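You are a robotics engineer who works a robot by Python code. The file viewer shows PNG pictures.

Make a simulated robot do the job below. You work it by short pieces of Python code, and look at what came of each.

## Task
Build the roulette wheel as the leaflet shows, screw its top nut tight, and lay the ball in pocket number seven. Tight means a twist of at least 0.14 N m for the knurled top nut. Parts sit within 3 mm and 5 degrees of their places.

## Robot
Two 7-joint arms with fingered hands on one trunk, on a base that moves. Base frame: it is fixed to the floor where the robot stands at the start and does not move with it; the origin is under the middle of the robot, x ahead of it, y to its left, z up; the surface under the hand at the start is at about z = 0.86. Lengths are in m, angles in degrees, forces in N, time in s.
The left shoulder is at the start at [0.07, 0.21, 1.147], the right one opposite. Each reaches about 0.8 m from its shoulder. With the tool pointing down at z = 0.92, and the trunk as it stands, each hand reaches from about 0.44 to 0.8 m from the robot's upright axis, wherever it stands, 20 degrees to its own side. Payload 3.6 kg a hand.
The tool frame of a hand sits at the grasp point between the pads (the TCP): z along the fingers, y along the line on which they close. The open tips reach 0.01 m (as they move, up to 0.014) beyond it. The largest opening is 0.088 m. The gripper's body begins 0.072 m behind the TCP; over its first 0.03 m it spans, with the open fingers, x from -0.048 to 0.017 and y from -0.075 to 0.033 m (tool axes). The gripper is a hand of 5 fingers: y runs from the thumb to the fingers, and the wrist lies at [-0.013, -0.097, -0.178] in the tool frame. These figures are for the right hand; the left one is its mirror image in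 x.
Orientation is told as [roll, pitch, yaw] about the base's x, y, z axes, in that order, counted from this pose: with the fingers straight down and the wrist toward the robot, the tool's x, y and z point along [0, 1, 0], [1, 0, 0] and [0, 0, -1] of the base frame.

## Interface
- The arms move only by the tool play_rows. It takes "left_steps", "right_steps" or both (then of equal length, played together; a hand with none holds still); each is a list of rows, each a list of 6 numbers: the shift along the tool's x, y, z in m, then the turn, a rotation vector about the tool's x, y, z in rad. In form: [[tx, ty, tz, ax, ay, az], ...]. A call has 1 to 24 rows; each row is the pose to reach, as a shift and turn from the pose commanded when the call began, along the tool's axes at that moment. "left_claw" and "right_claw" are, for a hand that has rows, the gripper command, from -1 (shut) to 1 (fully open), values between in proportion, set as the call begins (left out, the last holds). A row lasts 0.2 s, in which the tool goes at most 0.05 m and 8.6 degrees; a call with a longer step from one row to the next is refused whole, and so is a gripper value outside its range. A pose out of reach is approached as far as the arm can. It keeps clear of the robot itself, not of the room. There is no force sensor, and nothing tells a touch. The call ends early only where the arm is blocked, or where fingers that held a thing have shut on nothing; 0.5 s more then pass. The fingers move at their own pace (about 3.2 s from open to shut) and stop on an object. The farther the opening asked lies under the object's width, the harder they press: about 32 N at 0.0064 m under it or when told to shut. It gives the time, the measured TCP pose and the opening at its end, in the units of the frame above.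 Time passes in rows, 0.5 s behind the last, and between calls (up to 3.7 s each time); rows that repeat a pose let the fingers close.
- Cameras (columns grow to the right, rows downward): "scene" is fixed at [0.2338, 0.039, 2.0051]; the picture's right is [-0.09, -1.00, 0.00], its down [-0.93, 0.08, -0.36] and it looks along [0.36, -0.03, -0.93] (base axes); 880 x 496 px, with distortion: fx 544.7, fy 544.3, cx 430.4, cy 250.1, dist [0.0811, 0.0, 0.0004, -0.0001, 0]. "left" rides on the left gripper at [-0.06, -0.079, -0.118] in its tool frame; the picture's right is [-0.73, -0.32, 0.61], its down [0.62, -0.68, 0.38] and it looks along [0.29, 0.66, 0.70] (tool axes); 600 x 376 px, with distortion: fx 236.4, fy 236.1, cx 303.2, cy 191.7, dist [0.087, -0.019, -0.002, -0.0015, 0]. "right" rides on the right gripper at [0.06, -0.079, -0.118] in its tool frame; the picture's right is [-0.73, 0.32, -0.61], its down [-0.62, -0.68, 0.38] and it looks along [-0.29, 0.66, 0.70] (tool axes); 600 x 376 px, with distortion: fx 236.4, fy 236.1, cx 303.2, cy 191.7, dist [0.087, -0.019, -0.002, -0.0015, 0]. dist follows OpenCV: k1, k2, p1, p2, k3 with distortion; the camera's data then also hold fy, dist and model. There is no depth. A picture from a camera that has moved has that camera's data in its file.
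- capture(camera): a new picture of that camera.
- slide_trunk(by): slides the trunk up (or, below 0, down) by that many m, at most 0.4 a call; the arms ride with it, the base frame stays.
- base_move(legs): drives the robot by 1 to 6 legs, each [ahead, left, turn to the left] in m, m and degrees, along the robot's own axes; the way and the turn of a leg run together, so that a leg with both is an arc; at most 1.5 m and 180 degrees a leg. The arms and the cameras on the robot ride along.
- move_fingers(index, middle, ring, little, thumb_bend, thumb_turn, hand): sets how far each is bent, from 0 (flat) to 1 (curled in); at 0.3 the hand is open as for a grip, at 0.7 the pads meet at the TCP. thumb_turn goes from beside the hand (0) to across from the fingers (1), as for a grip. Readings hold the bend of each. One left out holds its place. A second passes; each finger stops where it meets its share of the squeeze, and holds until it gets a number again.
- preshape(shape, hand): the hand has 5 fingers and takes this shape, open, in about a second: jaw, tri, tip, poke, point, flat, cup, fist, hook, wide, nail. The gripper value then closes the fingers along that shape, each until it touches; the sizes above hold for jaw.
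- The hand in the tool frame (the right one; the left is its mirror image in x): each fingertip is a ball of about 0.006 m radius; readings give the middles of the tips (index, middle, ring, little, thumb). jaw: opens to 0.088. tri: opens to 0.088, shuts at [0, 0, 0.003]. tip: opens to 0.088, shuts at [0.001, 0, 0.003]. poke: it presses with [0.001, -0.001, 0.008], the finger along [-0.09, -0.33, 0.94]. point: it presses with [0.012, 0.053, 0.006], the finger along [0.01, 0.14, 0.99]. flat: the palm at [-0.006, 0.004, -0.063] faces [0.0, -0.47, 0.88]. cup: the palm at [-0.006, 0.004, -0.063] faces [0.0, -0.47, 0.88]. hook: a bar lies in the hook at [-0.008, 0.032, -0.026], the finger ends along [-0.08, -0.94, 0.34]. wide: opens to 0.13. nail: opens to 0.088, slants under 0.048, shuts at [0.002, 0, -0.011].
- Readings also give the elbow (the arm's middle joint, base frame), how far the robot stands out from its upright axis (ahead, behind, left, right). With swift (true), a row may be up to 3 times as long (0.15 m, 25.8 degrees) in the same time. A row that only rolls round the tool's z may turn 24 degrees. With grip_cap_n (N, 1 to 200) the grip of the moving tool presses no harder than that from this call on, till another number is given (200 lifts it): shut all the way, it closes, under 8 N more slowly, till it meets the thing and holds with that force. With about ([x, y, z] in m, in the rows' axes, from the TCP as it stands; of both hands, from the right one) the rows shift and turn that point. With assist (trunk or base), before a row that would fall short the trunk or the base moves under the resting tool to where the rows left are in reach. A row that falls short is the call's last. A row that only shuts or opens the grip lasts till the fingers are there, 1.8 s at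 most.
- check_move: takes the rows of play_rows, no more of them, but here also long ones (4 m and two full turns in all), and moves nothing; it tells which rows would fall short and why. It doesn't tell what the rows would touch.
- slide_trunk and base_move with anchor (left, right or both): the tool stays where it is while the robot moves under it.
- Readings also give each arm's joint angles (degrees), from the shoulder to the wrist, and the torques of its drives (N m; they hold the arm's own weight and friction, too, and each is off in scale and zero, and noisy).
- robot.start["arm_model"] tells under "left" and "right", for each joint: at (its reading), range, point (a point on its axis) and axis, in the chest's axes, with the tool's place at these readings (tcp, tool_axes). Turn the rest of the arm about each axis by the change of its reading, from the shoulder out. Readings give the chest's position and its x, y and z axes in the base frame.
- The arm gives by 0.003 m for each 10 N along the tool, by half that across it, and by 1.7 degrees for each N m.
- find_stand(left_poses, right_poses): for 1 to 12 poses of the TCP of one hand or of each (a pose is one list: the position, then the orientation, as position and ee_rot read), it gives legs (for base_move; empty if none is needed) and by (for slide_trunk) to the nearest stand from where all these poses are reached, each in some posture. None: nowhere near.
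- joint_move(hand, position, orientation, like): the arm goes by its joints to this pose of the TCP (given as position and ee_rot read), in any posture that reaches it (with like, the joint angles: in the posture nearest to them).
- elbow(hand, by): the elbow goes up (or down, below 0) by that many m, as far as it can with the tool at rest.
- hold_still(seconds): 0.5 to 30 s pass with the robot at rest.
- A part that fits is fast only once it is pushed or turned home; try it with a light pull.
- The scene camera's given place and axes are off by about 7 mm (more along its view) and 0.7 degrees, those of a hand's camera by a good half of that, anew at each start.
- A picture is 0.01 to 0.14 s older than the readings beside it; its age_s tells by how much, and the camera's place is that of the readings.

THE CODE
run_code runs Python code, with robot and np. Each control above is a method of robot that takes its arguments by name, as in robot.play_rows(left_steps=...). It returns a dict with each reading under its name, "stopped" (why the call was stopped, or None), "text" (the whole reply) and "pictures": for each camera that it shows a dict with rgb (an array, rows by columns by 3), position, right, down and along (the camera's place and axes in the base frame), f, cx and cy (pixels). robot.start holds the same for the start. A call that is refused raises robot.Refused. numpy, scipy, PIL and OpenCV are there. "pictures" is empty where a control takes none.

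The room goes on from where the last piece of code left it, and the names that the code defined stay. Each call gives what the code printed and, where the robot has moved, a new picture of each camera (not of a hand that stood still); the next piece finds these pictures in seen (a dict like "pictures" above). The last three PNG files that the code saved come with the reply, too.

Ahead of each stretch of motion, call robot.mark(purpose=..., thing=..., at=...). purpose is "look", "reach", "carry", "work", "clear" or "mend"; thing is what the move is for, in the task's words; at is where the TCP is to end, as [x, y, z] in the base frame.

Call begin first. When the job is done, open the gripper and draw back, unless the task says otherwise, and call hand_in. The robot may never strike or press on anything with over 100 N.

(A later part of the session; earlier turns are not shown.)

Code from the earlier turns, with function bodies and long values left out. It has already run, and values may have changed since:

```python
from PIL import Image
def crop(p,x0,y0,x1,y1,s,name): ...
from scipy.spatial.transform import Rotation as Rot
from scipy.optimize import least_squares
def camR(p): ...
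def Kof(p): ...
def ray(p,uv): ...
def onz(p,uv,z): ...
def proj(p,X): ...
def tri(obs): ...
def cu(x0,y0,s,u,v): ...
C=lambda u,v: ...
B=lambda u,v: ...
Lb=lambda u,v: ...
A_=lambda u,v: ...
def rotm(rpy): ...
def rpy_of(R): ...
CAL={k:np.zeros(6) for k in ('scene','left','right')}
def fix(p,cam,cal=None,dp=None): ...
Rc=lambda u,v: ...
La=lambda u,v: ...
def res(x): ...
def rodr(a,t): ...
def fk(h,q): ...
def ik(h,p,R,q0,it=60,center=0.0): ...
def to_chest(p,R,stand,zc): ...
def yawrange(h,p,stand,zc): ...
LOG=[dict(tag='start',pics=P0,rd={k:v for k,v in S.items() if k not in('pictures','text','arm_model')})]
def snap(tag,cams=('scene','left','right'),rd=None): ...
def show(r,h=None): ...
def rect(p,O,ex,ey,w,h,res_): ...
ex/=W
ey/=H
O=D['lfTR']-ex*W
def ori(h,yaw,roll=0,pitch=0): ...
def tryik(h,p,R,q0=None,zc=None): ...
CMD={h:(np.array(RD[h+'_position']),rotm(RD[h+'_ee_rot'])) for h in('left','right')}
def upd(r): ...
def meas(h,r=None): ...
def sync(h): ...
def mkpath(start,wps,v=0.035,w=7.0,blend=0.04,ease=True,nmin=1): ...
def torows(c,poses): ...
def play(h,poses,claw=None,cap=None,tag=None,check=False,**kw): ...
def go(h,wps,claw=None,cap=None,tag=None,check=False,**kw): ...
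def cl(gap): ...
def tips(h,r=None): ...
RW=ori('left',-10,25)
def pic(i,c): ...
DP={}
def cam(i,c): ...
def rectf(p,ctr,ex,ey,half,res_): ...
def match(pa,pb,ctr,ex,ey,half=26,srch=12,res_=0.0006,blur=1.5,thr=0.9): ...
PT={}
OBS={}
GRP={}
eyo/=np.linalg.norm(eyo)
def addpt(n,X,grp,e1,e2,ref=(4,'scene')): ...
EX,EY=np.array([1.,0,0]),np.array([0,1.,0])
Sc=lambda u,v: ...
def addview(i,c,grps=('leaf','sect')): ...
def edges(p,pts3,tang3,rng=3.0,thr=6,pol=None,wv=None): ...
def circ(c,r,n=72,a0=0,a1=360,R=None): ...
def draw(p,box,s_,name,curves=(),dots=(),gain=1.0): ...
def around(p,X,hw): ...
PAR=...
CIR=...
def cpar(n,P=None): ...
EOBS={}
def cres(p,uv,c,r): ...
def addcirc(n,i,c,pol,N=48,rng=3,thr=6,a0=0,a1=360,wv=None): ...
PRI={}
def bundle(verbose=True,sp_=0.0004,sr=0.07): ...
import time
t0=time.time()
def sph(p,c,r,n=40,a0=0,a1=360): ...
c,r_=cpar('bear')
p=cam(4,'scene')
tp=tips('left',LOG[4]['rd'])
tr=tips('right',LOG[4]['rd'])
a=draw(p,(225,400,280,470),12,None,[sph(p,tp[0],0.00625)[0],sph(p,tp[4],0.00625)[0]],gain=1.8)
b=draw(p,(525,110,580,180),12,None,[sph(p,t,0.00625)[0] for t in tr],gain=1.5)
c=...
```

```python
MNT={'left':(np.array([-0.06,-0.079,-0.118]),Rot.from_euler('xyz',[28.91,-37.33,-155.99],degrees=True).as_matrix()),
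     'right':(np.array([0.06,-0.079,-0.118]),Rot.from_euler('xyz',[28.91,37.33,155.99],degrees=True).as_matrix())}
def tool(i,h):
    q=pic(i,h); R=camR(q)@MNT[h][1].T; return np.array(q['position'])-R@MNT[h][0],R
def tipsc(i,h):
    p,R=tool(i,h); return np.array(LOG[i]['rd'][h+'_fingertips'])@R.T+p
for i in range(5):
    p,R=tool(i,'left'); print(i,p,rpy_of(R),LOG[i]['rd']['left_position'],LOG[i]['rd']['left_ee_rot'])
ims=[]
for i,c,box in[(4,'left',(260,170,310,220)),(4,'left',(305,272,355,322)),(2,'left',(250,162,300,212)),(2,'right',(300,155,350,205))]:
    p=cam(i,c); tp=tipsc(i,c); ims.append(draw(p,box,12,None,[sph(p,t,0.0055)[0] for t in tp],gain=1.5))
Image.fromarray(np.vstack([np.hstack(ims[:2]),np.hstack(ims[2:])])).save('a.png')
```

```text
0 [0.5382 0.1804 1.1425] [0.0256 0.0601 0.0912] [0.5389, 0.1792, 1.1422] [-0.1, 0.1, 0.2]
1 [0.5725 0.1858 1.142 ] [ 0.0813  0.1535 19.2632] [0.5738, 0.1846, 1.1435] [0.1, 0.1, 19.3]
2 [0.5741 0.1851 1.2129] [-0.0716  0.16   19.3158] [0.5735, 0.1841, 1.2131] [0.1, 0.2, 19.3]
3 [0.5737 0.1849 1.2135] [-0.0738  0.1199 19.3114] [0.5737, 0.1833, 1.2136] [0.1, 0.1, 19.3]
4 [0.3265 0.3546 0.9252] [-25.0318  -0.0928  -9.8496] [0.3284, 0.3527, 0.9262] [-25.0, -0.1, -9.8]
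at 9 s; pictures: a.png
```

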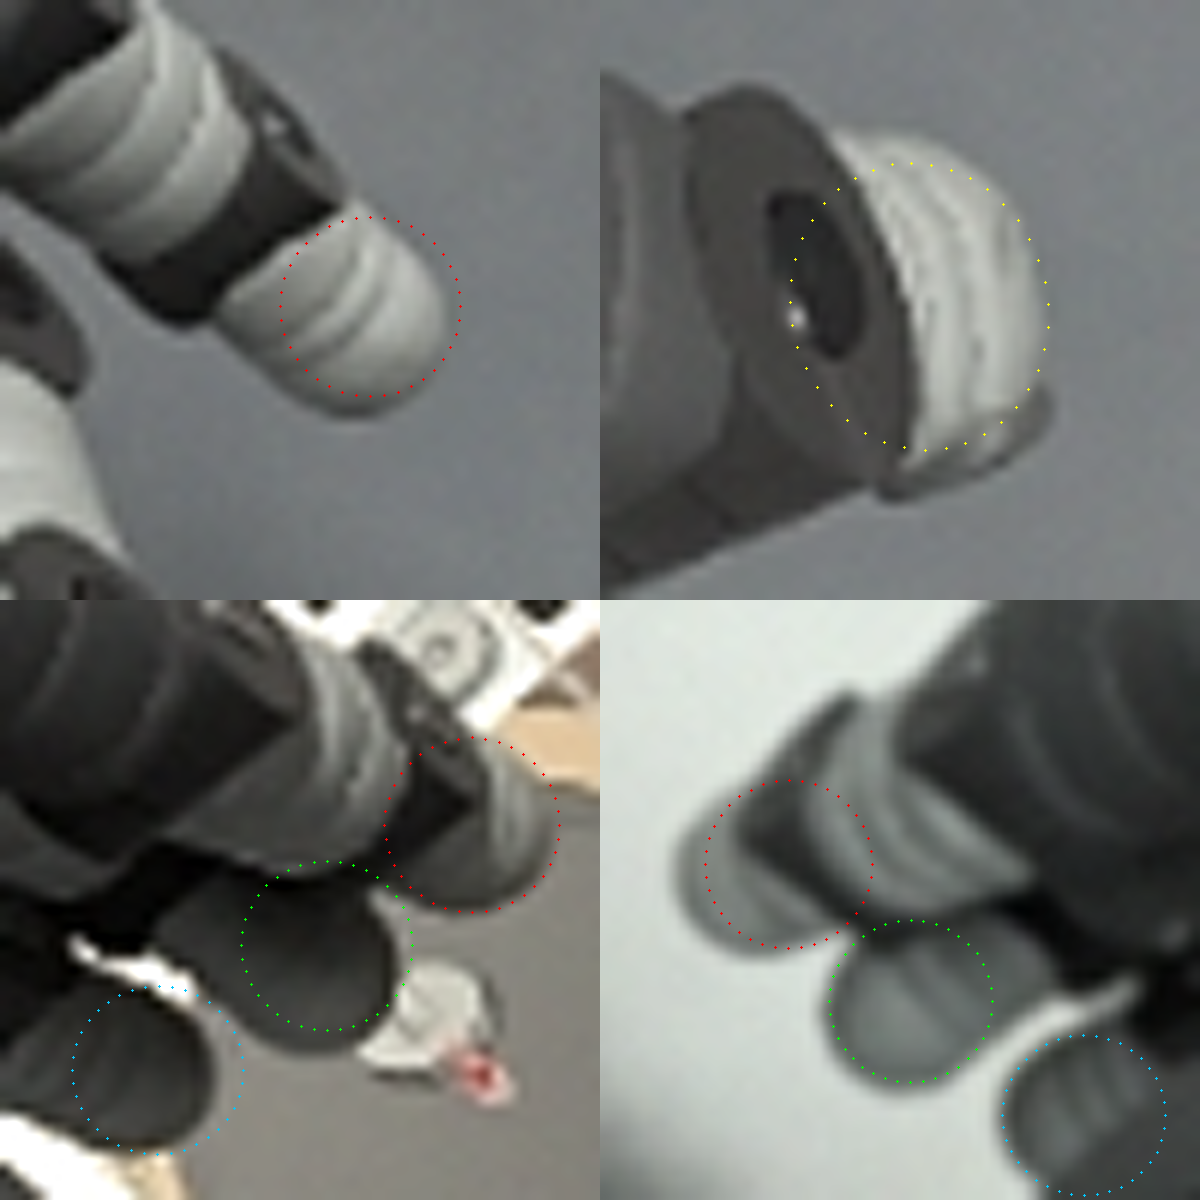

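```python
import inspect
TIPOBS=[(4,'left',0,(289.1,196.6)),(4,'left',4,(329.5,294.9)),(2,'left',0,(288.3,179.8)),(2,'left',1,(275.2,191.8)),(2,'left',2,(260.3,200.3)),(2,'right',0,(312.6,177.2)),(2,'right',1,(325.2,188.8)),(2,'right',2,(339.7,197.7))]
TIPX=[tipsc(i,c)[k] for i,c,k,uv in TIPOBS]
def bundle(verbose=False,sp_=0.0004,sr=0.07):
    views=sorted({v for n in OBS for v in OBS[n]}|{k[1:] for k in EOBS}); hv=[v for v in views if v[1]!='scene']
    pk=list(PAR); ns=[n for n in PT if len(OBS[n])>1]
    nl=np.cross(ex,eyo)
    byv={v:[(j,OBS[n][v]) for j,n in enumerate(ns) if v in OBS[n]] for v in views}
    byv={v:(np.array([a for a,b in l]),np.array([b for a,b in l])) for v,l in byv.items() if l}
    grp=np.array([GRP[n][0] for n in ns])
    def unpack(x):
        cal={k:x[6*i:6*i+6] for i,k in enumerate(('scene','left','right'))}
        dp={v:x[18+6*i:24+6*i] for i,v in enumerate(hv)}; P=dict(zip(pk,x[18+6*len(hv):]))
        return cal,dp,P
    def f(x,out=False):
        cal,dp,P=unpack(x); F={}
        for v in views:
            p=fix(pic(*v),v[1],cal); F[v]=fix(p,'x',{'x':dp[v]}) if v in dp else p
        Nn=np.zeros((len(ns),3)); Dd=np.zeros(len(ns))
        for g in set(grp):
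            if g=='leaf': n_=nl+P['leaf_a']*ex+P['leaf_b']*eyo; Nn[grp==g]=n_; Dd[grp==g]=n_@(O+0.21*ex+0.15*ey)+P['leaf_c']
            else: Nn[grp==g]=[0,0,1]; Dd[grp==g]=P[g+'_z']
        acc=np.zeros((len(ns),3)); wt=np.zeros(len(ns))
        for v,(j,uv) in byv.items():
            d=ray(F[v],uv); o=F[v]['position']; t=(Dd[j]-Nn[j]@o)/(Nn[j]*d).sum(1); w=(F[v]['f']/t)**2
            acc[j]+=(o+d*t[:,None])*w[:,None]; wt[j]+=w
        X=acc/wt[:,None]; r=[]; rep={}
        for v,(j,uv) in byv.items(): e=(proj(F[v],X[j])-uv).ravel(); r.append(e/0.12); rep[v]=e
        for (n,i,c),uv in EOBS.items():
            e=cres(F[(i,c)],uv,*cpar(n,P)); m=np.median(e)*0.7 if len(uv)>10 else 0
            r.append((e-m)/0.3); rep[(n,i,c)]=e
        r=np.concatenate(r); r=np.sign(r)*np.sqrt(2.0*np.log1p(r*r/2.0))
        pr=[cal['scene'][:3]/0.006,cal['scene'][3:]/np.radians(.5)]
        for k in('left','right'): pr+=[cal[k][:3]/0.0035,cal[k][3:]/np.radians(.3)]
        for v in hv: pr+=[dp[v][:3]/sp_,dp[v][3:]/np.radians(sr)]
        for (i,c,k,uv),Xt in zip(TIPOBS,TIPX): pr.append((proj(fix(pic(i,c),c,cal),Xt)-uv)/1.5)
        pr.append([(P[k]-PAR[k])/0.05 for k in pk]); pr.append([(P[k]-a)/b for k,(a,b) in PRI.items()])
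        if out: return X,rep
        return np.concatenate([r]+pr)
    x0=np.concatenate([CAL['scene'],CAL['left'],CAL['right']]+[DP.get(v,np.zeros(6)) for v in hv]+[[PAR[k] for k in pk]])
    so=least_squares(f,x0,x_scale=0.001,max_nfev=12)
    cal,dp,P=unpack(so.x); X,rep=f(so.x,True); CAL.update(cal); DP.update(dp); PAR.update(P)
    for n,Xi in zip(ns,X): PT[n]=Xi
    sd=np.sqrt(np.diag(np.linalg.inv(so.jac.T@so.jac))); sc_,_,sP=unpack(sd)
    for k in cal: print(k,np.round(cal[k][:3]*1000,2),np.round(np.degrees(cal[k][3:]),3),'+-',np.round(sc_[k][:3]*1000,2),np.round(np.degrees(sc_[k][3:]),3))
    print({k:'%.4f+-%.1f'%(P[k],sP[k]*1000) for k in pk})
    if verbose:
        for k,e in rep.items(): print(k,len(e),'%.2f %.2f'%(np.median(e),1.48*np.median(np.abs(e-np.median(e)))),end=' | ')
        print()
    for v in hv[-3:]: print(v,np.round(dp[v][:3]*1000,2),np.round(np.degrees(dp[v][3:]),2))
PRI={'wash_z':(0.867,0.003)}
bundle()
def toolc(i,h):
    """best estimate of the true tool pose at picture i"""
    q=cam(i,h); c=CAL[h]; Rc_=camR(q)@Rot.from_rotvec(c[3:]).as_matrix().T; pc=q['position']-Rc_@c[:3]
    R=Rc_@MNT[h][1].T; return pc-R@MNT[h][0],R
def resync(h,i=-1): CMD[h]=toolc(i,h)
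resync('left',4)
mid=np.array([0,-0.0005,0.004])
G=np.array([PAR['wash_x'],PAR['wash_y'],PAR['wash_z']-0.0012])-RW@mid
print('G',G)
robot.mark(purpose='reach',thing='washer',at=G.tolist())
r=go('left',[(G+[0,0.008,0.04],RW),(G+[0,0,0.018],RW)],tag='over washer',v=0.025)
print(toolc(-1,'left')[0],r['left_fingertips'])
```

```text
scene [ -2.97  -4.07 -10.61] [ 0.829 -0.002  0.227] +- [1.74 1.4  1.23] [0.078 0.092 0.08 ]
left [3.17 1.23 4.2 ] [-0.254 -0.24  -0.412] +- [0.49 0.47 0.79] [0.07  0.091 0.084]
right [ 0.73  5.54 -3.64] [ 0.132 -0.056 -0.305] +- [0.63 0.59 1.01] [0.107 0.083 0.075]
{'bowl_x': '0.5492+-0.8', 'bowl_y': '-0.0271+-0.5', 'trk_z': '0.9008+-0.8', 'trk_r': '0.1037+-0.2', 'cone_x': '0.8469+-1.0', 'cone_y': '-0.0366+-0.7', 'coneh_z': '0.8895+-0.8', 'coneh_r': '0.0143+-0.1', 'wash_x': '0.3159+-0.6', 'wash_y': '0.2687+-0.6', 'wash_z': '0.8669+-0.8', 'wash_r': '0.0232+-0.1', 'washh_r': '0.0063+-0.2', 'bear_x': '0.4018+-0.6', 'bear_y': '0.1342+-0.5', 'bear_z': '0.8671+-0.7', 'bear_r': '0.0193+-0.2', 'bearh_r': '0.0063+-0.3', 'rot_x': '0.8960+-50.0', 'rot_y': '-0.2555+-50.0', 'rot_z': '0.8680+-50.0', 'rot_r': '0.1000+-50.0', 'leaf_a': '-0.0089+-1.7', 'leaf_b': '-0.0040+-1.3', 'leaf_c': '-0.0007+-0.8', 'sect_z': '0.8717+-0.9'}
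(2, 'right') [-0.09 -0.18  0.33] [ 0.03 -0.03  0.02]
(3, 'left') [0.15 0.13 0.19] [-0.05 -0.04  0.04]
(4, 'left') [ 0.11 -0.05  0.1 ] [0.01 0.03 0.01]
G [0.3167 0.2702 0.8693]
n=6 t=10.5 pos [0.3179 0.2677 0.8884] rot [-24.9, 0.1, -10.4] err mm [ 1.2 -2.5  1.1] deg [ 0.1  0.1 -0.4] gap 0.0614
   q [94.2, 100.8, -127.7, 114.3, 124.8, -35.4, -39.3] tau [1.88, -0.81, 4.6, 0.84, 0.31, 0.17, -0.08] chest z 1.2178
log 5 over washer
[0.3165 0.2684 0.887 ] [[-0.0004, 0.0375, 0.0029], [0.0069, -0.0032, -0.0401], [0.021, -0.0055, -0.0457], [0.0294, -0.0066, -0.051], [-0.0003, -0.0384, 0.0026]]
at 10 s; pictures: scene, left
```

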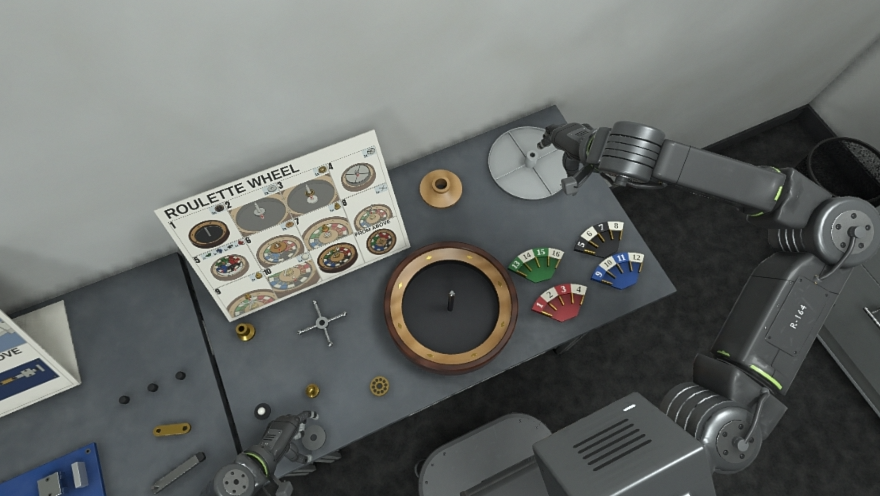

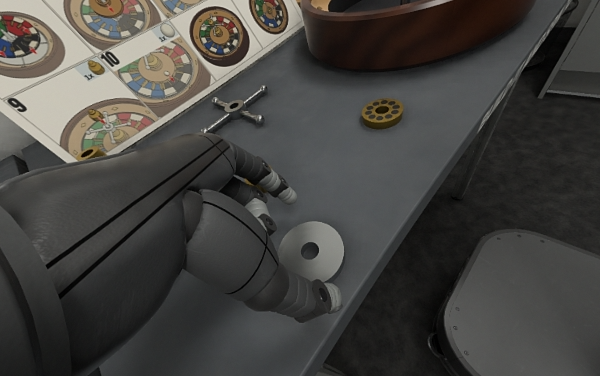

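```python
addview(5,'left',('leaf',))
addcirc('wash',5,'left',-1,a0=-150,a1=50); addcirc('washh',5,'left',+1,N=20); addcirc('bearh',5,'left',+1,N=16,rng=2)
bundle()
p,R=toolc(5,'left'); print(p,rpy_of(R))
c,r_=cpar('wash'); q=cam(5,'left')
draw(q,(250,170,370,320),7,'a.png',[circ(c,r_)[0],circ(c-[0,0,0.007],r_)[0]],gain=1.8)
```

```text
view 5 left 27
wash 5 left 48 mean -0.40 sd 0.42
washh 5 left 20 mean 0.04 sd 0.44
bearh 5 left 16 mean -0.11 sd 0.79
scene [ -3.01  -3.42 -10.68] [0.866 0.004 0.249] +- [1.67 1.33 1.14] [0.073 0.088 0.075]
left [3.24 1.34 4.22] [-0.205 -0.236 -0.403] +- [0.48 0.46 0.76] [0.064 0.086 0.079]
right [ 0.71  5.5  -3.63] [ 0.115 -0.035 -0.297] +- [0.6  0.58 1.  ] [0.105 0.081 0.071]
{'bowl_x': '0.5494+-0.8', 'bowl_y': '-0.0271+-0.4', 'trk_z': '0.9006+-0.8', 'trk_r': '0.1037+-0.1', 'cone_x': '0.8471+-1.0', 'cone_y': '-0.0368+-0.7', 'coneh_z': '0.8895+-0.7', 'coneh_r': '0.0143+-0.2', 'wash_x': '0.3161+-0.6', 'wash_y': '0.2687+-0.5', 'wash_z': '0.8666+-0.8', 'wash_r': '0.0232+-0.1', 'washh_r': '0.0063+-0.1', 'bear_x': '0.4020+-0.6', 'bear_y': '0.1342+-0.5', 'bear_z': '0.8669+-0.7', 'bear_r': '0.0193+-0.2', 'bearh_r': '0.0063+-0.2', 'rot_x': '0.8960+-50.0', 'rot_y': '-0.2555+-50.0', 'rot_z': '0.8680+-50.0', 'rot_r': '0.1000+-50.0', 'leaf_a': '-0.0086+-1.6', 'leaf_b': '-0.0046+-1.2', 'leaf_c': '-0.0005+-0.8', 'sect_z': '0.8716+-0.9'}
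(3, 'left') [0.15 0.13 0.22] [-0.06 -0.05  0.03]
(4, 'left') [ 0.02 -0.04  0.33] [-0.02  0.01  0.01]
(5, 'left') [ 0.17 -0.02 -0.42] [0.06 0.05 0.02]
[0.3162 0.2681 0.8873] [-24.8842   0.0017 -10.2577]
at 10 s; pictures: a.png
```

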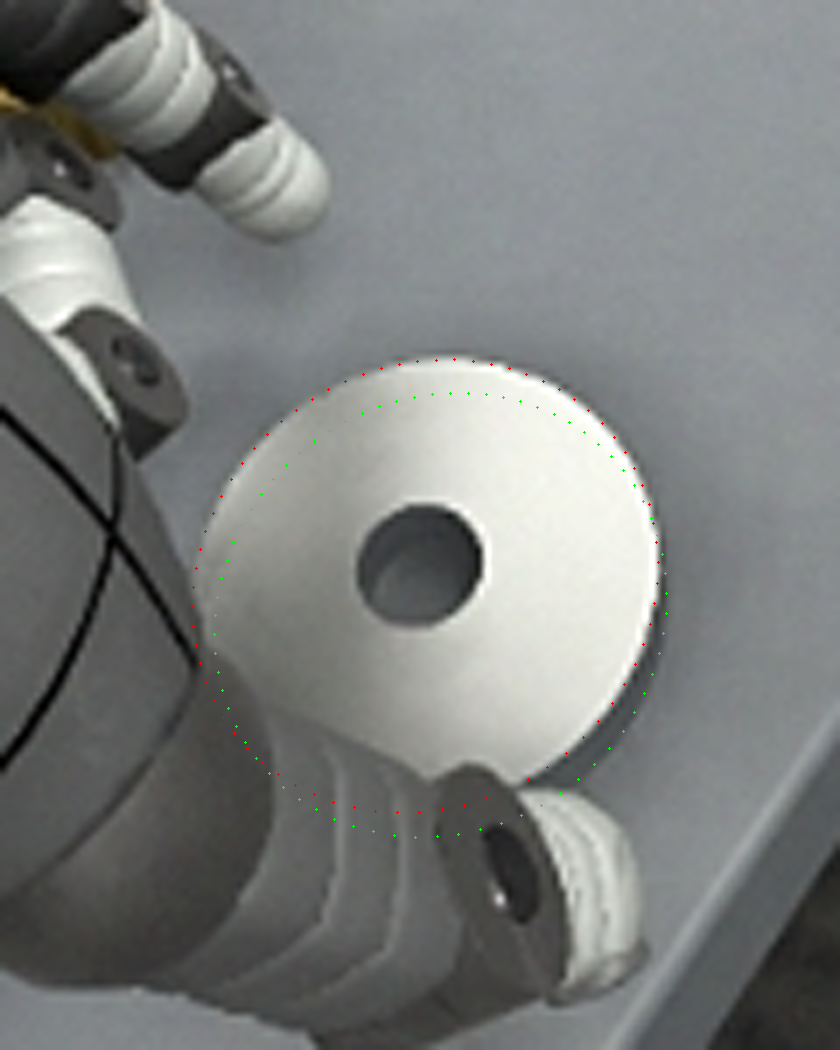

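```python
resync('left',5)
mid=np.array([0,-0.0005,0.003])
G=np.array([PAR['wash_x'],PAR['wash_y'],0.8656])-RW@mid
r=go('left',[(G,RW)],v=0.012)
def grip(h,claw,cap=None,tag=None,n=1): return play(h,[CMD[h]]*n,claw=claw,cap=cap,tag=tag)
r=grip('left',-1,cap=8,tag='washer gripped')
print(toolc(-1,'left')[0],G,r['left_fingertips'])
draw(cam(-1,'left'),(250,170,370,320),7,'a.png',[circ(c,r_)[0],circ(c-[0,0,0.007],r_)[0]],gain=1.8)
```

```text
n=3 t=11.4 pos [0.3184 0.2693 0.8705] rot [-25.1, 0.0, -9.9] err mm [ 1.6 -0.6  2.2] deg [-0.1  0.   0.1] gap 0.0614
   q [89.4, 97.7, -127.3, 111.8, 130.5, -31.4, -45.1] tau [3.05, -0.03, 4.4, 0.78, 0.2, 0.14, -0.07] chest z 1.2181
n=1 t=13.2 pos [0.3181 0.2692 0.8703] rot [-25.1, 0.1, -9.8] err mm [ 1.3 -0.7  2. ] deg [-0.1  0.1  0.2] gap 0.0384
   q [89.4, 97.7, -127.4, 111.8, 130.4, -31.4, -45.0] tau [1.99, -0.15, 4.41, 0.91, 0.16, 0.05, -0.04] chest z 1.2181
log 6 washer gripped
[0.3175 0.2707 0.8691] [0.3168 0.2699 0.8683] [[0.0002, 0.023, 0.0032], [0.0059, -0.0027, -0.0455], [0.0208, -0.0059, -0.0503], [0.0304, -0.0052, -0.0555], [-0.0001, -0.0274, 0.003]]
at 13 s; pictures: scene, left, a.png
```

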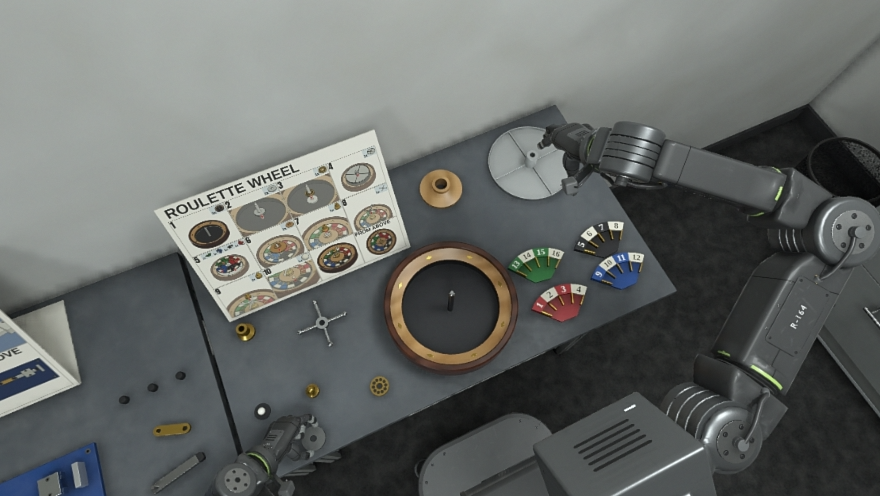

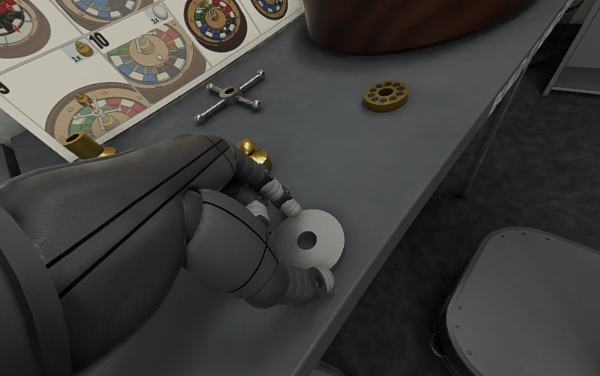

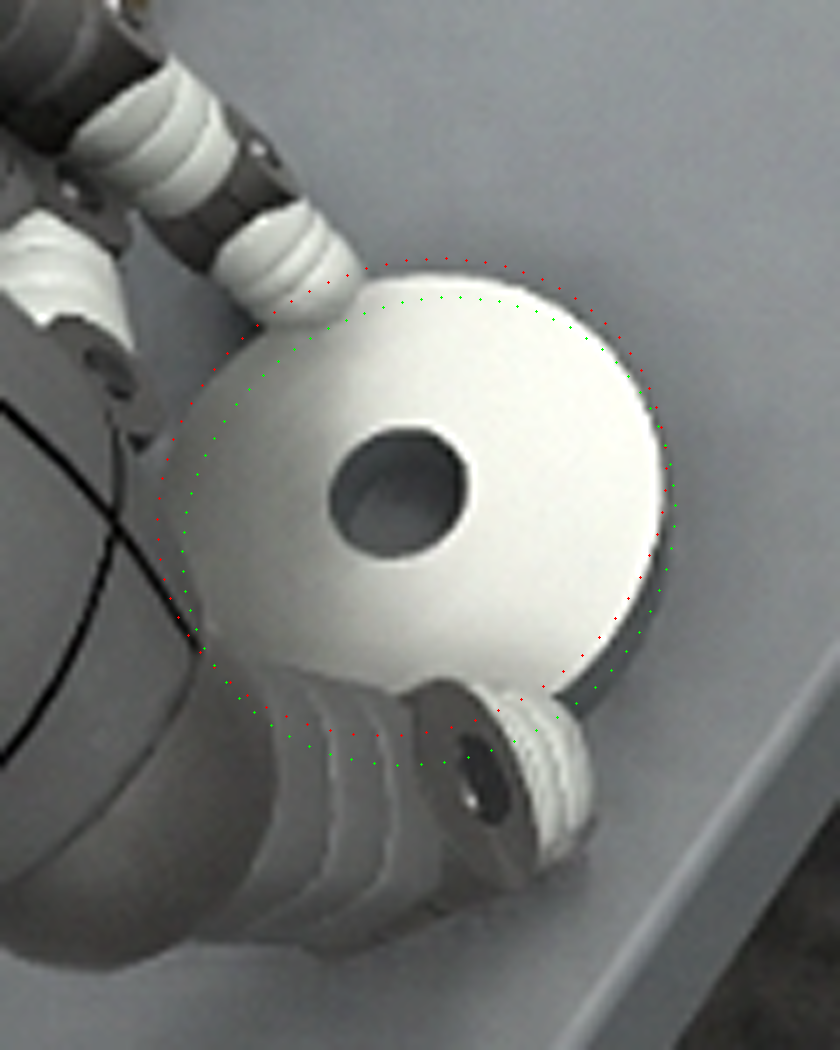

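```python
addview(6,'left',('leaf',)); addcirc('bearh',6,'left',+1,N=16,rng=2)
bundle()
snap('again',('left','scene'),rd=r)
p=cam(6,'left'); P6,R6=toolc(6,'left'); tp=np.array(LOG[6]['rd']['left_fingertips'])@R6.T+P6; print(P6,tp,LOG[6]['rd']['left_bend'])
def fitcirc(p,c,r,pol,N=48,rng=3,thr=6,a0=0,a1=360,wv=None,free_r=True,it=2,show=True):
    c=np.array(c,float)
    for k in range(it):
        uv,idx=edges(p,*circ(c,r,N,a0,a1),rng=rng if k==0 else 1.5,thr=thr,pol=pol,wv=wv)
        so=least_squares(lambda x:np.r_[cres(p,uv,np.r_[x[:2],c[2]],x[2]),(x[2]-r)*(0 if free_r else 1e5)],np.r_[c[:2],r],loss='cauchy',f_scale=0.3,x_scale=1e-3)
        c[:2]=so.x[:2]; r=so.x[2]
    if show: print('circle',c,'r %.4f n %d sd %.2f'%(r,len(uv),so.fun.std()))
    return c,r,uv
c6,_,_=fitcirc(p,*cpar('washh'),+1); fitcirc(p,*cpar('wash'),-1,a0=-150,a1=-30)
draw(p,(260,185,350,305),10,'a.png',[sph(p,tp[0],0.0058)[0],sph(p,tp[4],0.006)[0],circ(c6,0.0231)[0]],gain=1.8)
draw(cam(7,'left'),(260,185,350,305),10,'b.png',[],gain=1.8)
q=cam(6,'scene'); draw(q,(285,405,340,470),14,'c.png',[sph(q,tp[0],0.0058)[0],sph(q,tp[4],0.006)[0],circ(c6,0.0231)[0]],gain=1.6)
```

```text
view 6 left 19
bearh 6 left 16 mean -0.13 sd 0.84
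scene [ -2.9   -3.18 -10.49] [ 0.881 -0.005  0.268] +- [1.7  1.3  1.08] [0.071 0.091 0.074]
left [3.33 1.37 4.33] [-0.182 -0.245 -0.385] +- [0.48 0.46 0.75] [0.062 0.087 0.077]
right [ 0.6   5.53 -3.51] [ 0.118 -0.027 -0.279] +- [0.59 0.57 1.  ] [0.103 0.082 0.071]
{'bowl_x': '0.5495+-0.8', 'bowl_y': '-0.0271+-0.4', 'trk_z': '0.9006+-0.8', 'trk_r': '0.1037+-0.1', 'cone_x': '0.8472+-0.9', 'cone_y': '-0.0368+-0.7', 'coneh_z': '0.8895+-0.7', 'coneh_r': '0.0143+-0.1', 'wash_x': '0.3163+-0.5', 'wash_y': '0.2688+-0.5', 'wash_z': '0.8665+-0.7', 'wash_r': '0.0232+-0.1', 'washh_r': '0.0063+-0.1', 'bear_x': '0.4022+-0.6', 'bear_y': '0.1344+-0.4', 'bear_z': '0.8667+-0.7', 'bear_r': '0.0193+-0.1', 'bearh_r': '0.0063+-0.2', 'rot_x': '0.8960+-50.0', 'rot_y': '-0.2555+-50.0', 'rot_z': '0.8680+-50.0', 'rot_r': '0.1000+-50.0', 'leaf_a': '-0.0085+-1.6', 'leaf_b': '-0.0049+-1.1', 'leaf_c': '-0.0004+-0.8', 'sect_z': '0.8714+-0.9'}
(4, 'left') [-0.15 -0.04  0.48] [-0.02  0.    0.02]
(5, 'left') [-0.05  0.   -0.27] [0.05 0.05 0.03]
(6, 'left') [ 0.46 -0.05 -0.32] [0.03 0.03 0.02]
log 7 again
[0.3171 0.2703 0.8693] [[0.3396 0.2652 0.8663]
 [0.3187 0.2949 0.9081]
 [0.3182 0.3107 0.9062]
 [0.3208 0.3214 0.9068]
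 [0.2899 0.2736 0.8667]] [0.54, 0.97, 0.98, 0.99, 0.52, 1.0]
circle [0.3147 0.2695 0.8665] r 0.0064 n 48 sd 0.07
circle [0.3147 0.2695 0.8665] r 0.0232 n 48 sd 0.09
at 13 s; pictures: a.png, b.png, c.png
```

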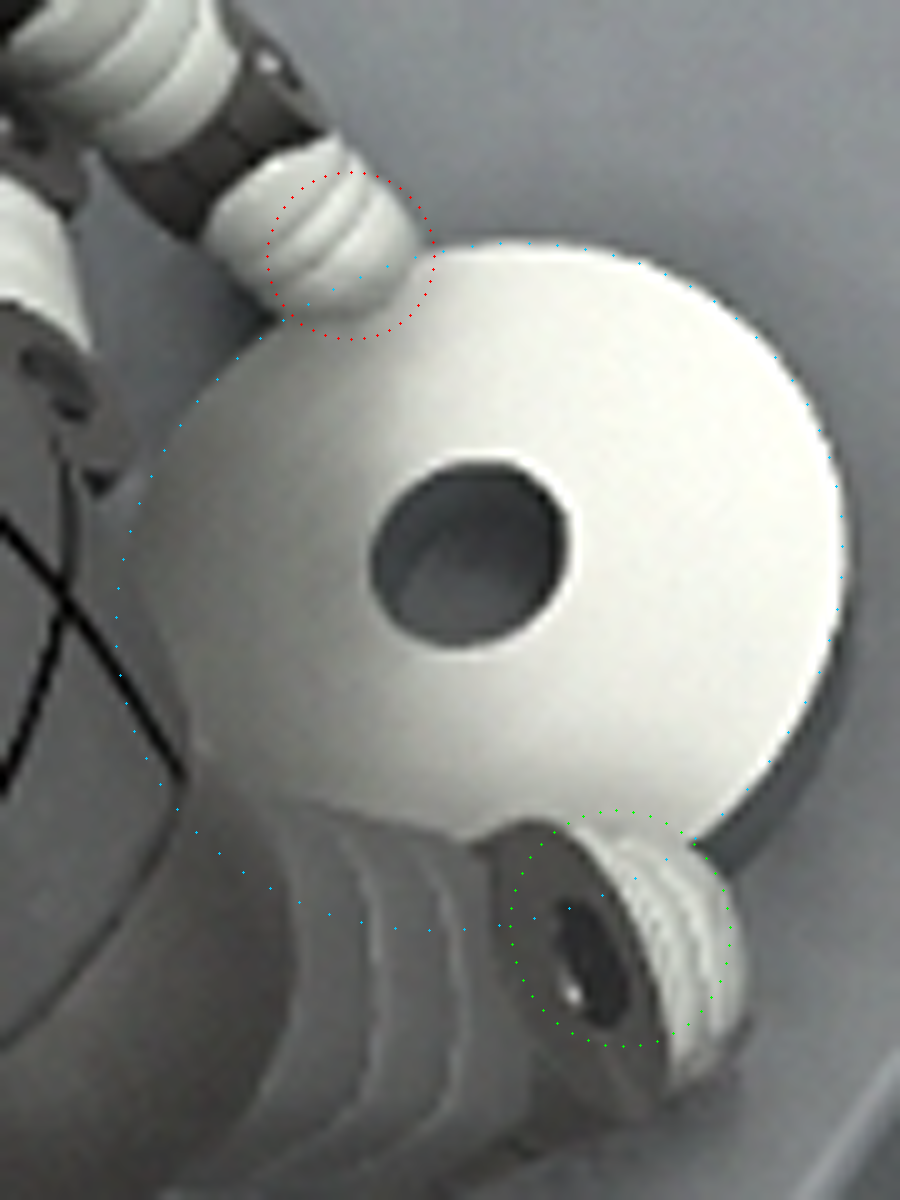

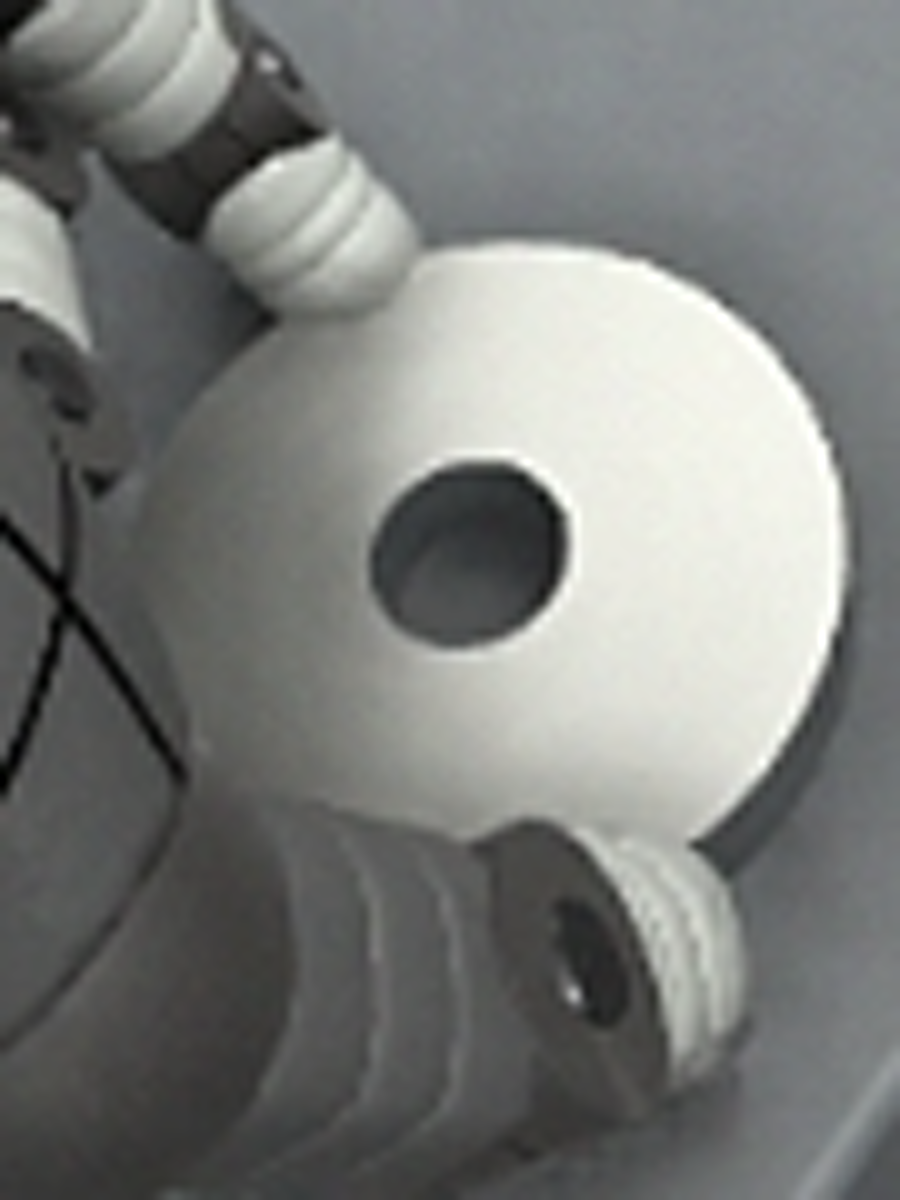

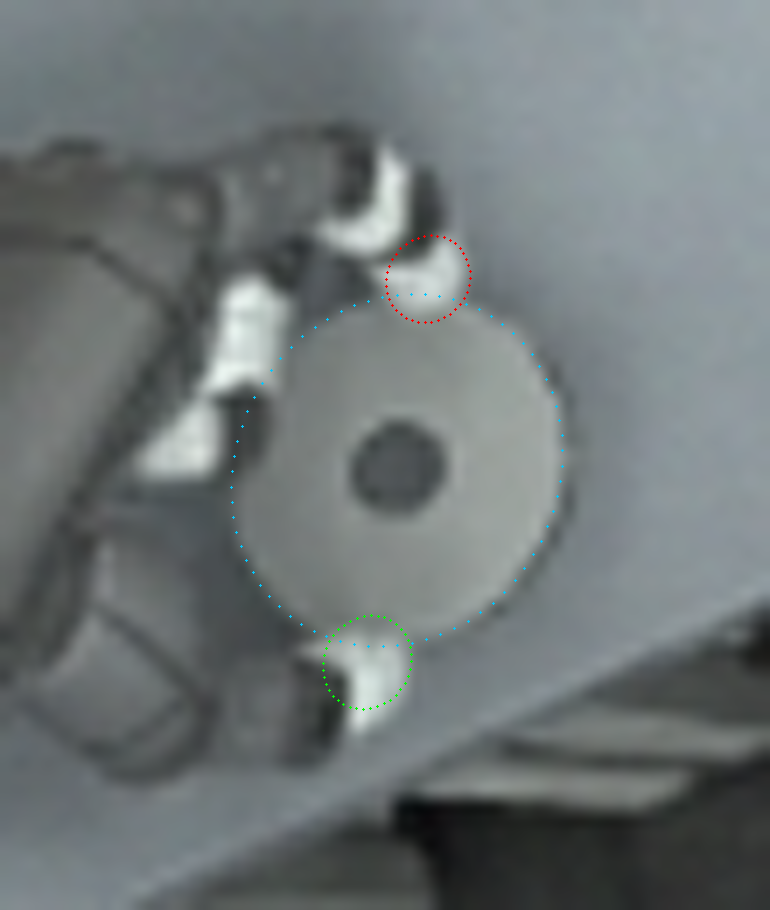

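```python
robot.mark(purpose='carry',thing='washer onto the spindle',at=[0.55,-0.026,0.885])
r=go('left',[(CMD['left'][0]+[0,0,0.025],RW)],v=0.008,tag='washer lifted')
print(r['left_fingertips'])
def fitdisc(p,c,n,rings,rng=3,show=True):
    """rings: list of (r,dz,pol,a0,a1,N,wv); fits centre and normal"""
    c=np.array(c,float); n=np.array(n,float)
    def frame(n):
        n=n/np.linalg.norm(n); e1=EX-n*(n@EX); e1/=np.linalg.norm(e1); return np.c_[e1,np.cross(n,e1),n]
    def rs(uv,c,Rf,r):
        d=ray(p,uv); o=p['position']; X=o+d*(((c-o)@Rf[:,2])/(d@Rf[:,2]))[:,None]; e=X-c; e/=np.linalg.norm(e,axis=1)[:,None]; Y=c+r*e
        u0=proj(p,Y); t=proj(p,Y+1e-4*np.cross(Rf[:,2],e))-u0; t/=np.linalg.norm(t,axis=1)[:,None]
        return ((uv-u0)*np.c_[-t[:,1],t[:,0]]).sum(1)
    for k in range(3):
        Rf=frame(n); U=[edges(p,*circ(c+Rf[:,2]*dz,r,N,a0,a1,Rf),rng=rng if k==0 else 1.5,thr=4,pol=pol,wv=wv)[0] for r,dz,pol,a0,a1,N,wv in rings]
        def f(x):
            Rf=frame(np.r_[x[3:],1]); return np.concatenate([rs(uv,x[:3]+Rf[:,2]*g[1],Rf,g[0]) for uv,g in zip(U,rings) if len(uv)>1]+[(x[:3]-c)/0.02])
        so=least_squares(f,np.r_[c,n[:2]/n[2]],loss='cauchy',f_scale=0.25,x_scale=[1e-3]*3+[1e-2]*2)
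        c=so.x[:3]; n=np.r_[so.x[3:],1]; n/=np.linalg.norm(n)
    if show: print('disc',c,'tilt deg',np.degrees(n[:2]),'n',[len(u) for u in U],'mad %.2f'%np.median(np.abs(so.fun)))
    return c,n,frame(n),U
WR=[(0.0232,0,-1,-150,-30,40,None),(0.0232,0,-1,10,55,15,None),(0.0064,0,1,0,360,30,None)]
fitdisc(cam(6,'left'),c6,[0,0,1],WR)
inh=R6.T@(c6-P6); P,R=toolc(-1,'left'); p=cam(-1,'left')
c,n,Rf,U=fitdisc(p,P+R@inh,[0,0,1],WR); print(inh,R.T@(c-P))
draw(p,(260,185,360,305),9,'a.png',[circ(c,0.0232,R=Rf)[0]],U,gain=1.5)
```

```text
n=5 t=14.8 pos [0.3202 0.2694 0.8931] rot [-25.1, 0.0, -9.8] err mm [ 3.4 -0.5 -0.2] deg [-0.1  0.   0.2] gap 0.0307
   q [89.1, 100.6, -122.5, 114.5, 125.8, -35.0, -39.2] tau [2.58, 0.62, 5.11, 1.2, 0.33, -0.02, -0.05] chest z 1.218
log 8 washer lifted
[[0.0, 0.0199, 0.0027], [0.0068, -0.0016, -0.0503], [0.0213, -0.0035, -0.0547], [0.0315, -0.0045, -0.0585], [-0.0001, -0.0244, 0.0027]]
disc [0.3147 0.2695 0.8665] tilt deg [ 0.3495 -0.0921] n [40, 7, 30] mad 0.06
disc [0.3124 0.2695 0.886 ] tilt deg [-7.1374  5.249 ] n [40, 0, 30] mad 0.07
[ 0.0002 -0.0022  0.0031] [ 0.0014 -0.0055  0.0064]
at 15 s; pictures: scene, left, a.png
```

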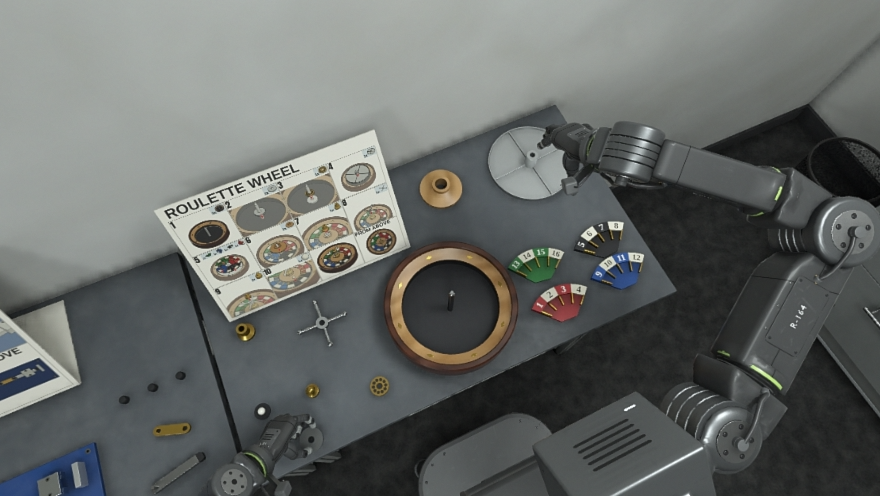

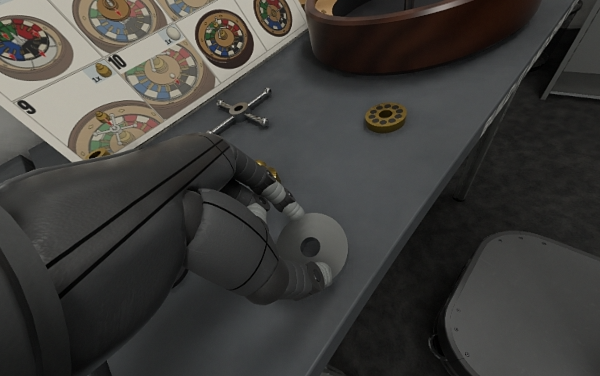

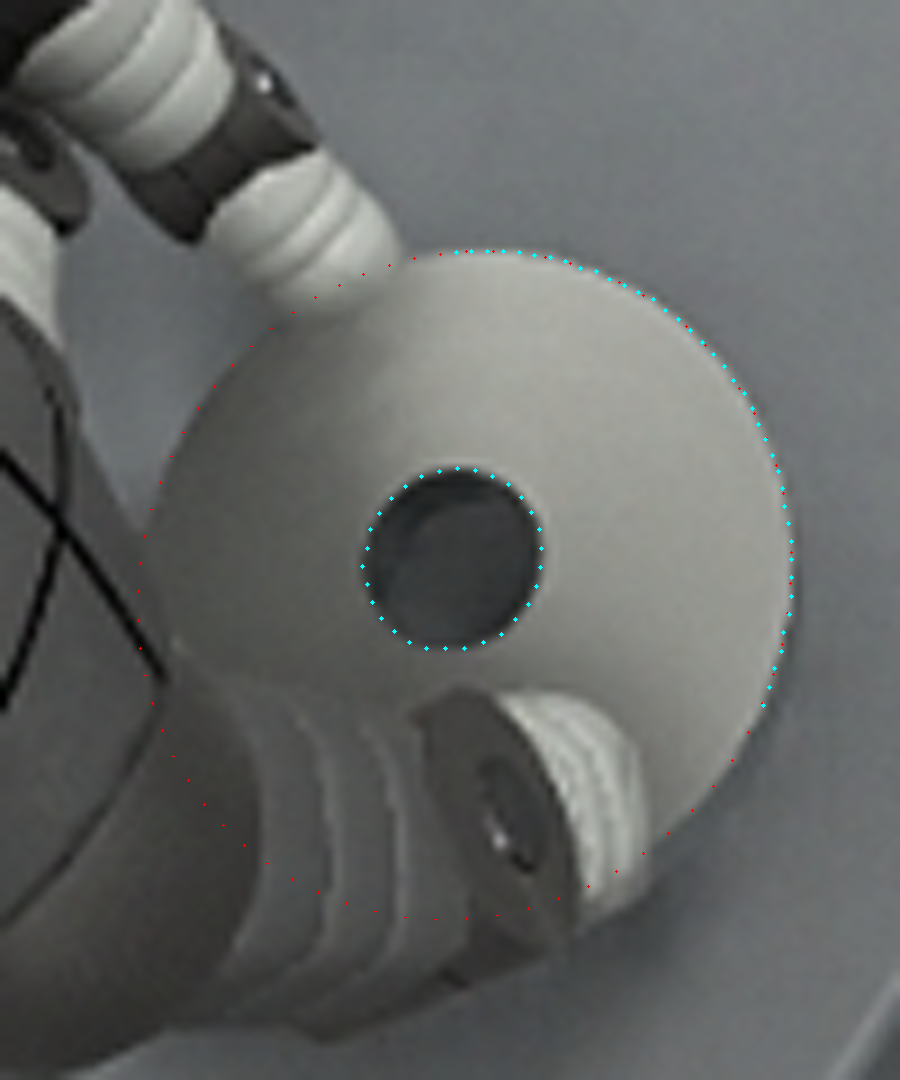

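```python
q=cam(8,'scene'); tp=np.array(r['left_fingertips'])@R.T+P
draw(q,(285,405,340,470),14,'a.png',[sph(q,tp[0],0.0058)[0],sph(q,tp[4],0.006)[0],circ(c,0.0231,R=Rf)[0]],gain=1.6)
ims=[draw(cam(i,'left'),(270,245,365,350),6,None,[sph(cam(i,'left'),tipsc(i,'left')[4],0.0063)[0]],gain=1.8) for i in(3,5,6,8)]
Image.fromarray(np.vstack([np.hstack(ims[:2]),np.hstack(ims[2:])])).save('b.png')
crop(seen['left'],260,185,360,305,9,'c.png')
print(r['text'])
```

```text
clock: 14.8
left_position: [0.3202, 0.2694, 0.8931]
left_ee_rot: [-25.1, 0.0, -9.8]
left_finger_gap: 0.0307
left_shape: tip
left_bend: [0.57, 1.0, 1.0, 1.0, 0.55, 1.0]
left_fingertips: [[0.0, 0.0199, 0.0027], [0.0068, -0.0016, -0.0503], [0.0213, -0.0035, -0.0547], [0.0315, -0.0045, -0.0585], [-0.0001, -0.0244, 0.0027]]
left_joint angles: [89.1, 100.6, -122.5, 114.5, 125.8, -35.0, -39.2]
left_joint torques: [2.58, 0.62, 5.11, 1.2, 0.33, -0.02, -0.05]
left_elbow: [-0.0125, 0.3369, 1.2046]
right_position: [0.6892, -0.2161, 1.2019]
right_ee_rot: [0.0, 0.2, 19.3]
right_finger_gap: 0.088
right_shape: jaw
right_bend: [0.3, 0.3, 0.3, 0.3, 0.3, 0.97]
right_fingertips: [[0.0048, 0.0492, 0.0008], [-0.0087, 0.0498, 0.0031], [-0.0229, 0.0498, 0.0002], [-0.0361, 0.0469, -0.0158], [-0.0007, -0.0501, 0.0014]]
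right_joint angles: [118.3, 59.3, -94.0, 111.2, -98.3, 81.0, -127.4]
right_joint torques: [13.85, -2.8, 6.73, -1.35, -0.53, -0.32, 0.05]
right_elbow: [0.4944, -0.5228, 1.3026]
left joints allow a turn about the tool's z of: [80.0, -10.0]
trunk travel left (down, up): [-0.753, 0.187]
robot x, y, heading: [0.1246, -0.1629, 19.2]
stands out: [0.581, 0.267, 0.578, 0.526]
chest position: [0.1267, -0.1606, 1.218]
chest axes: [[0.9442, 0.3295, -0.0019], [-0.3295, 0.9442, -0.0006], [0.0016, 0.0012, 1.0]]
at 15 s; pictures: a.png, b.png, c.png
```

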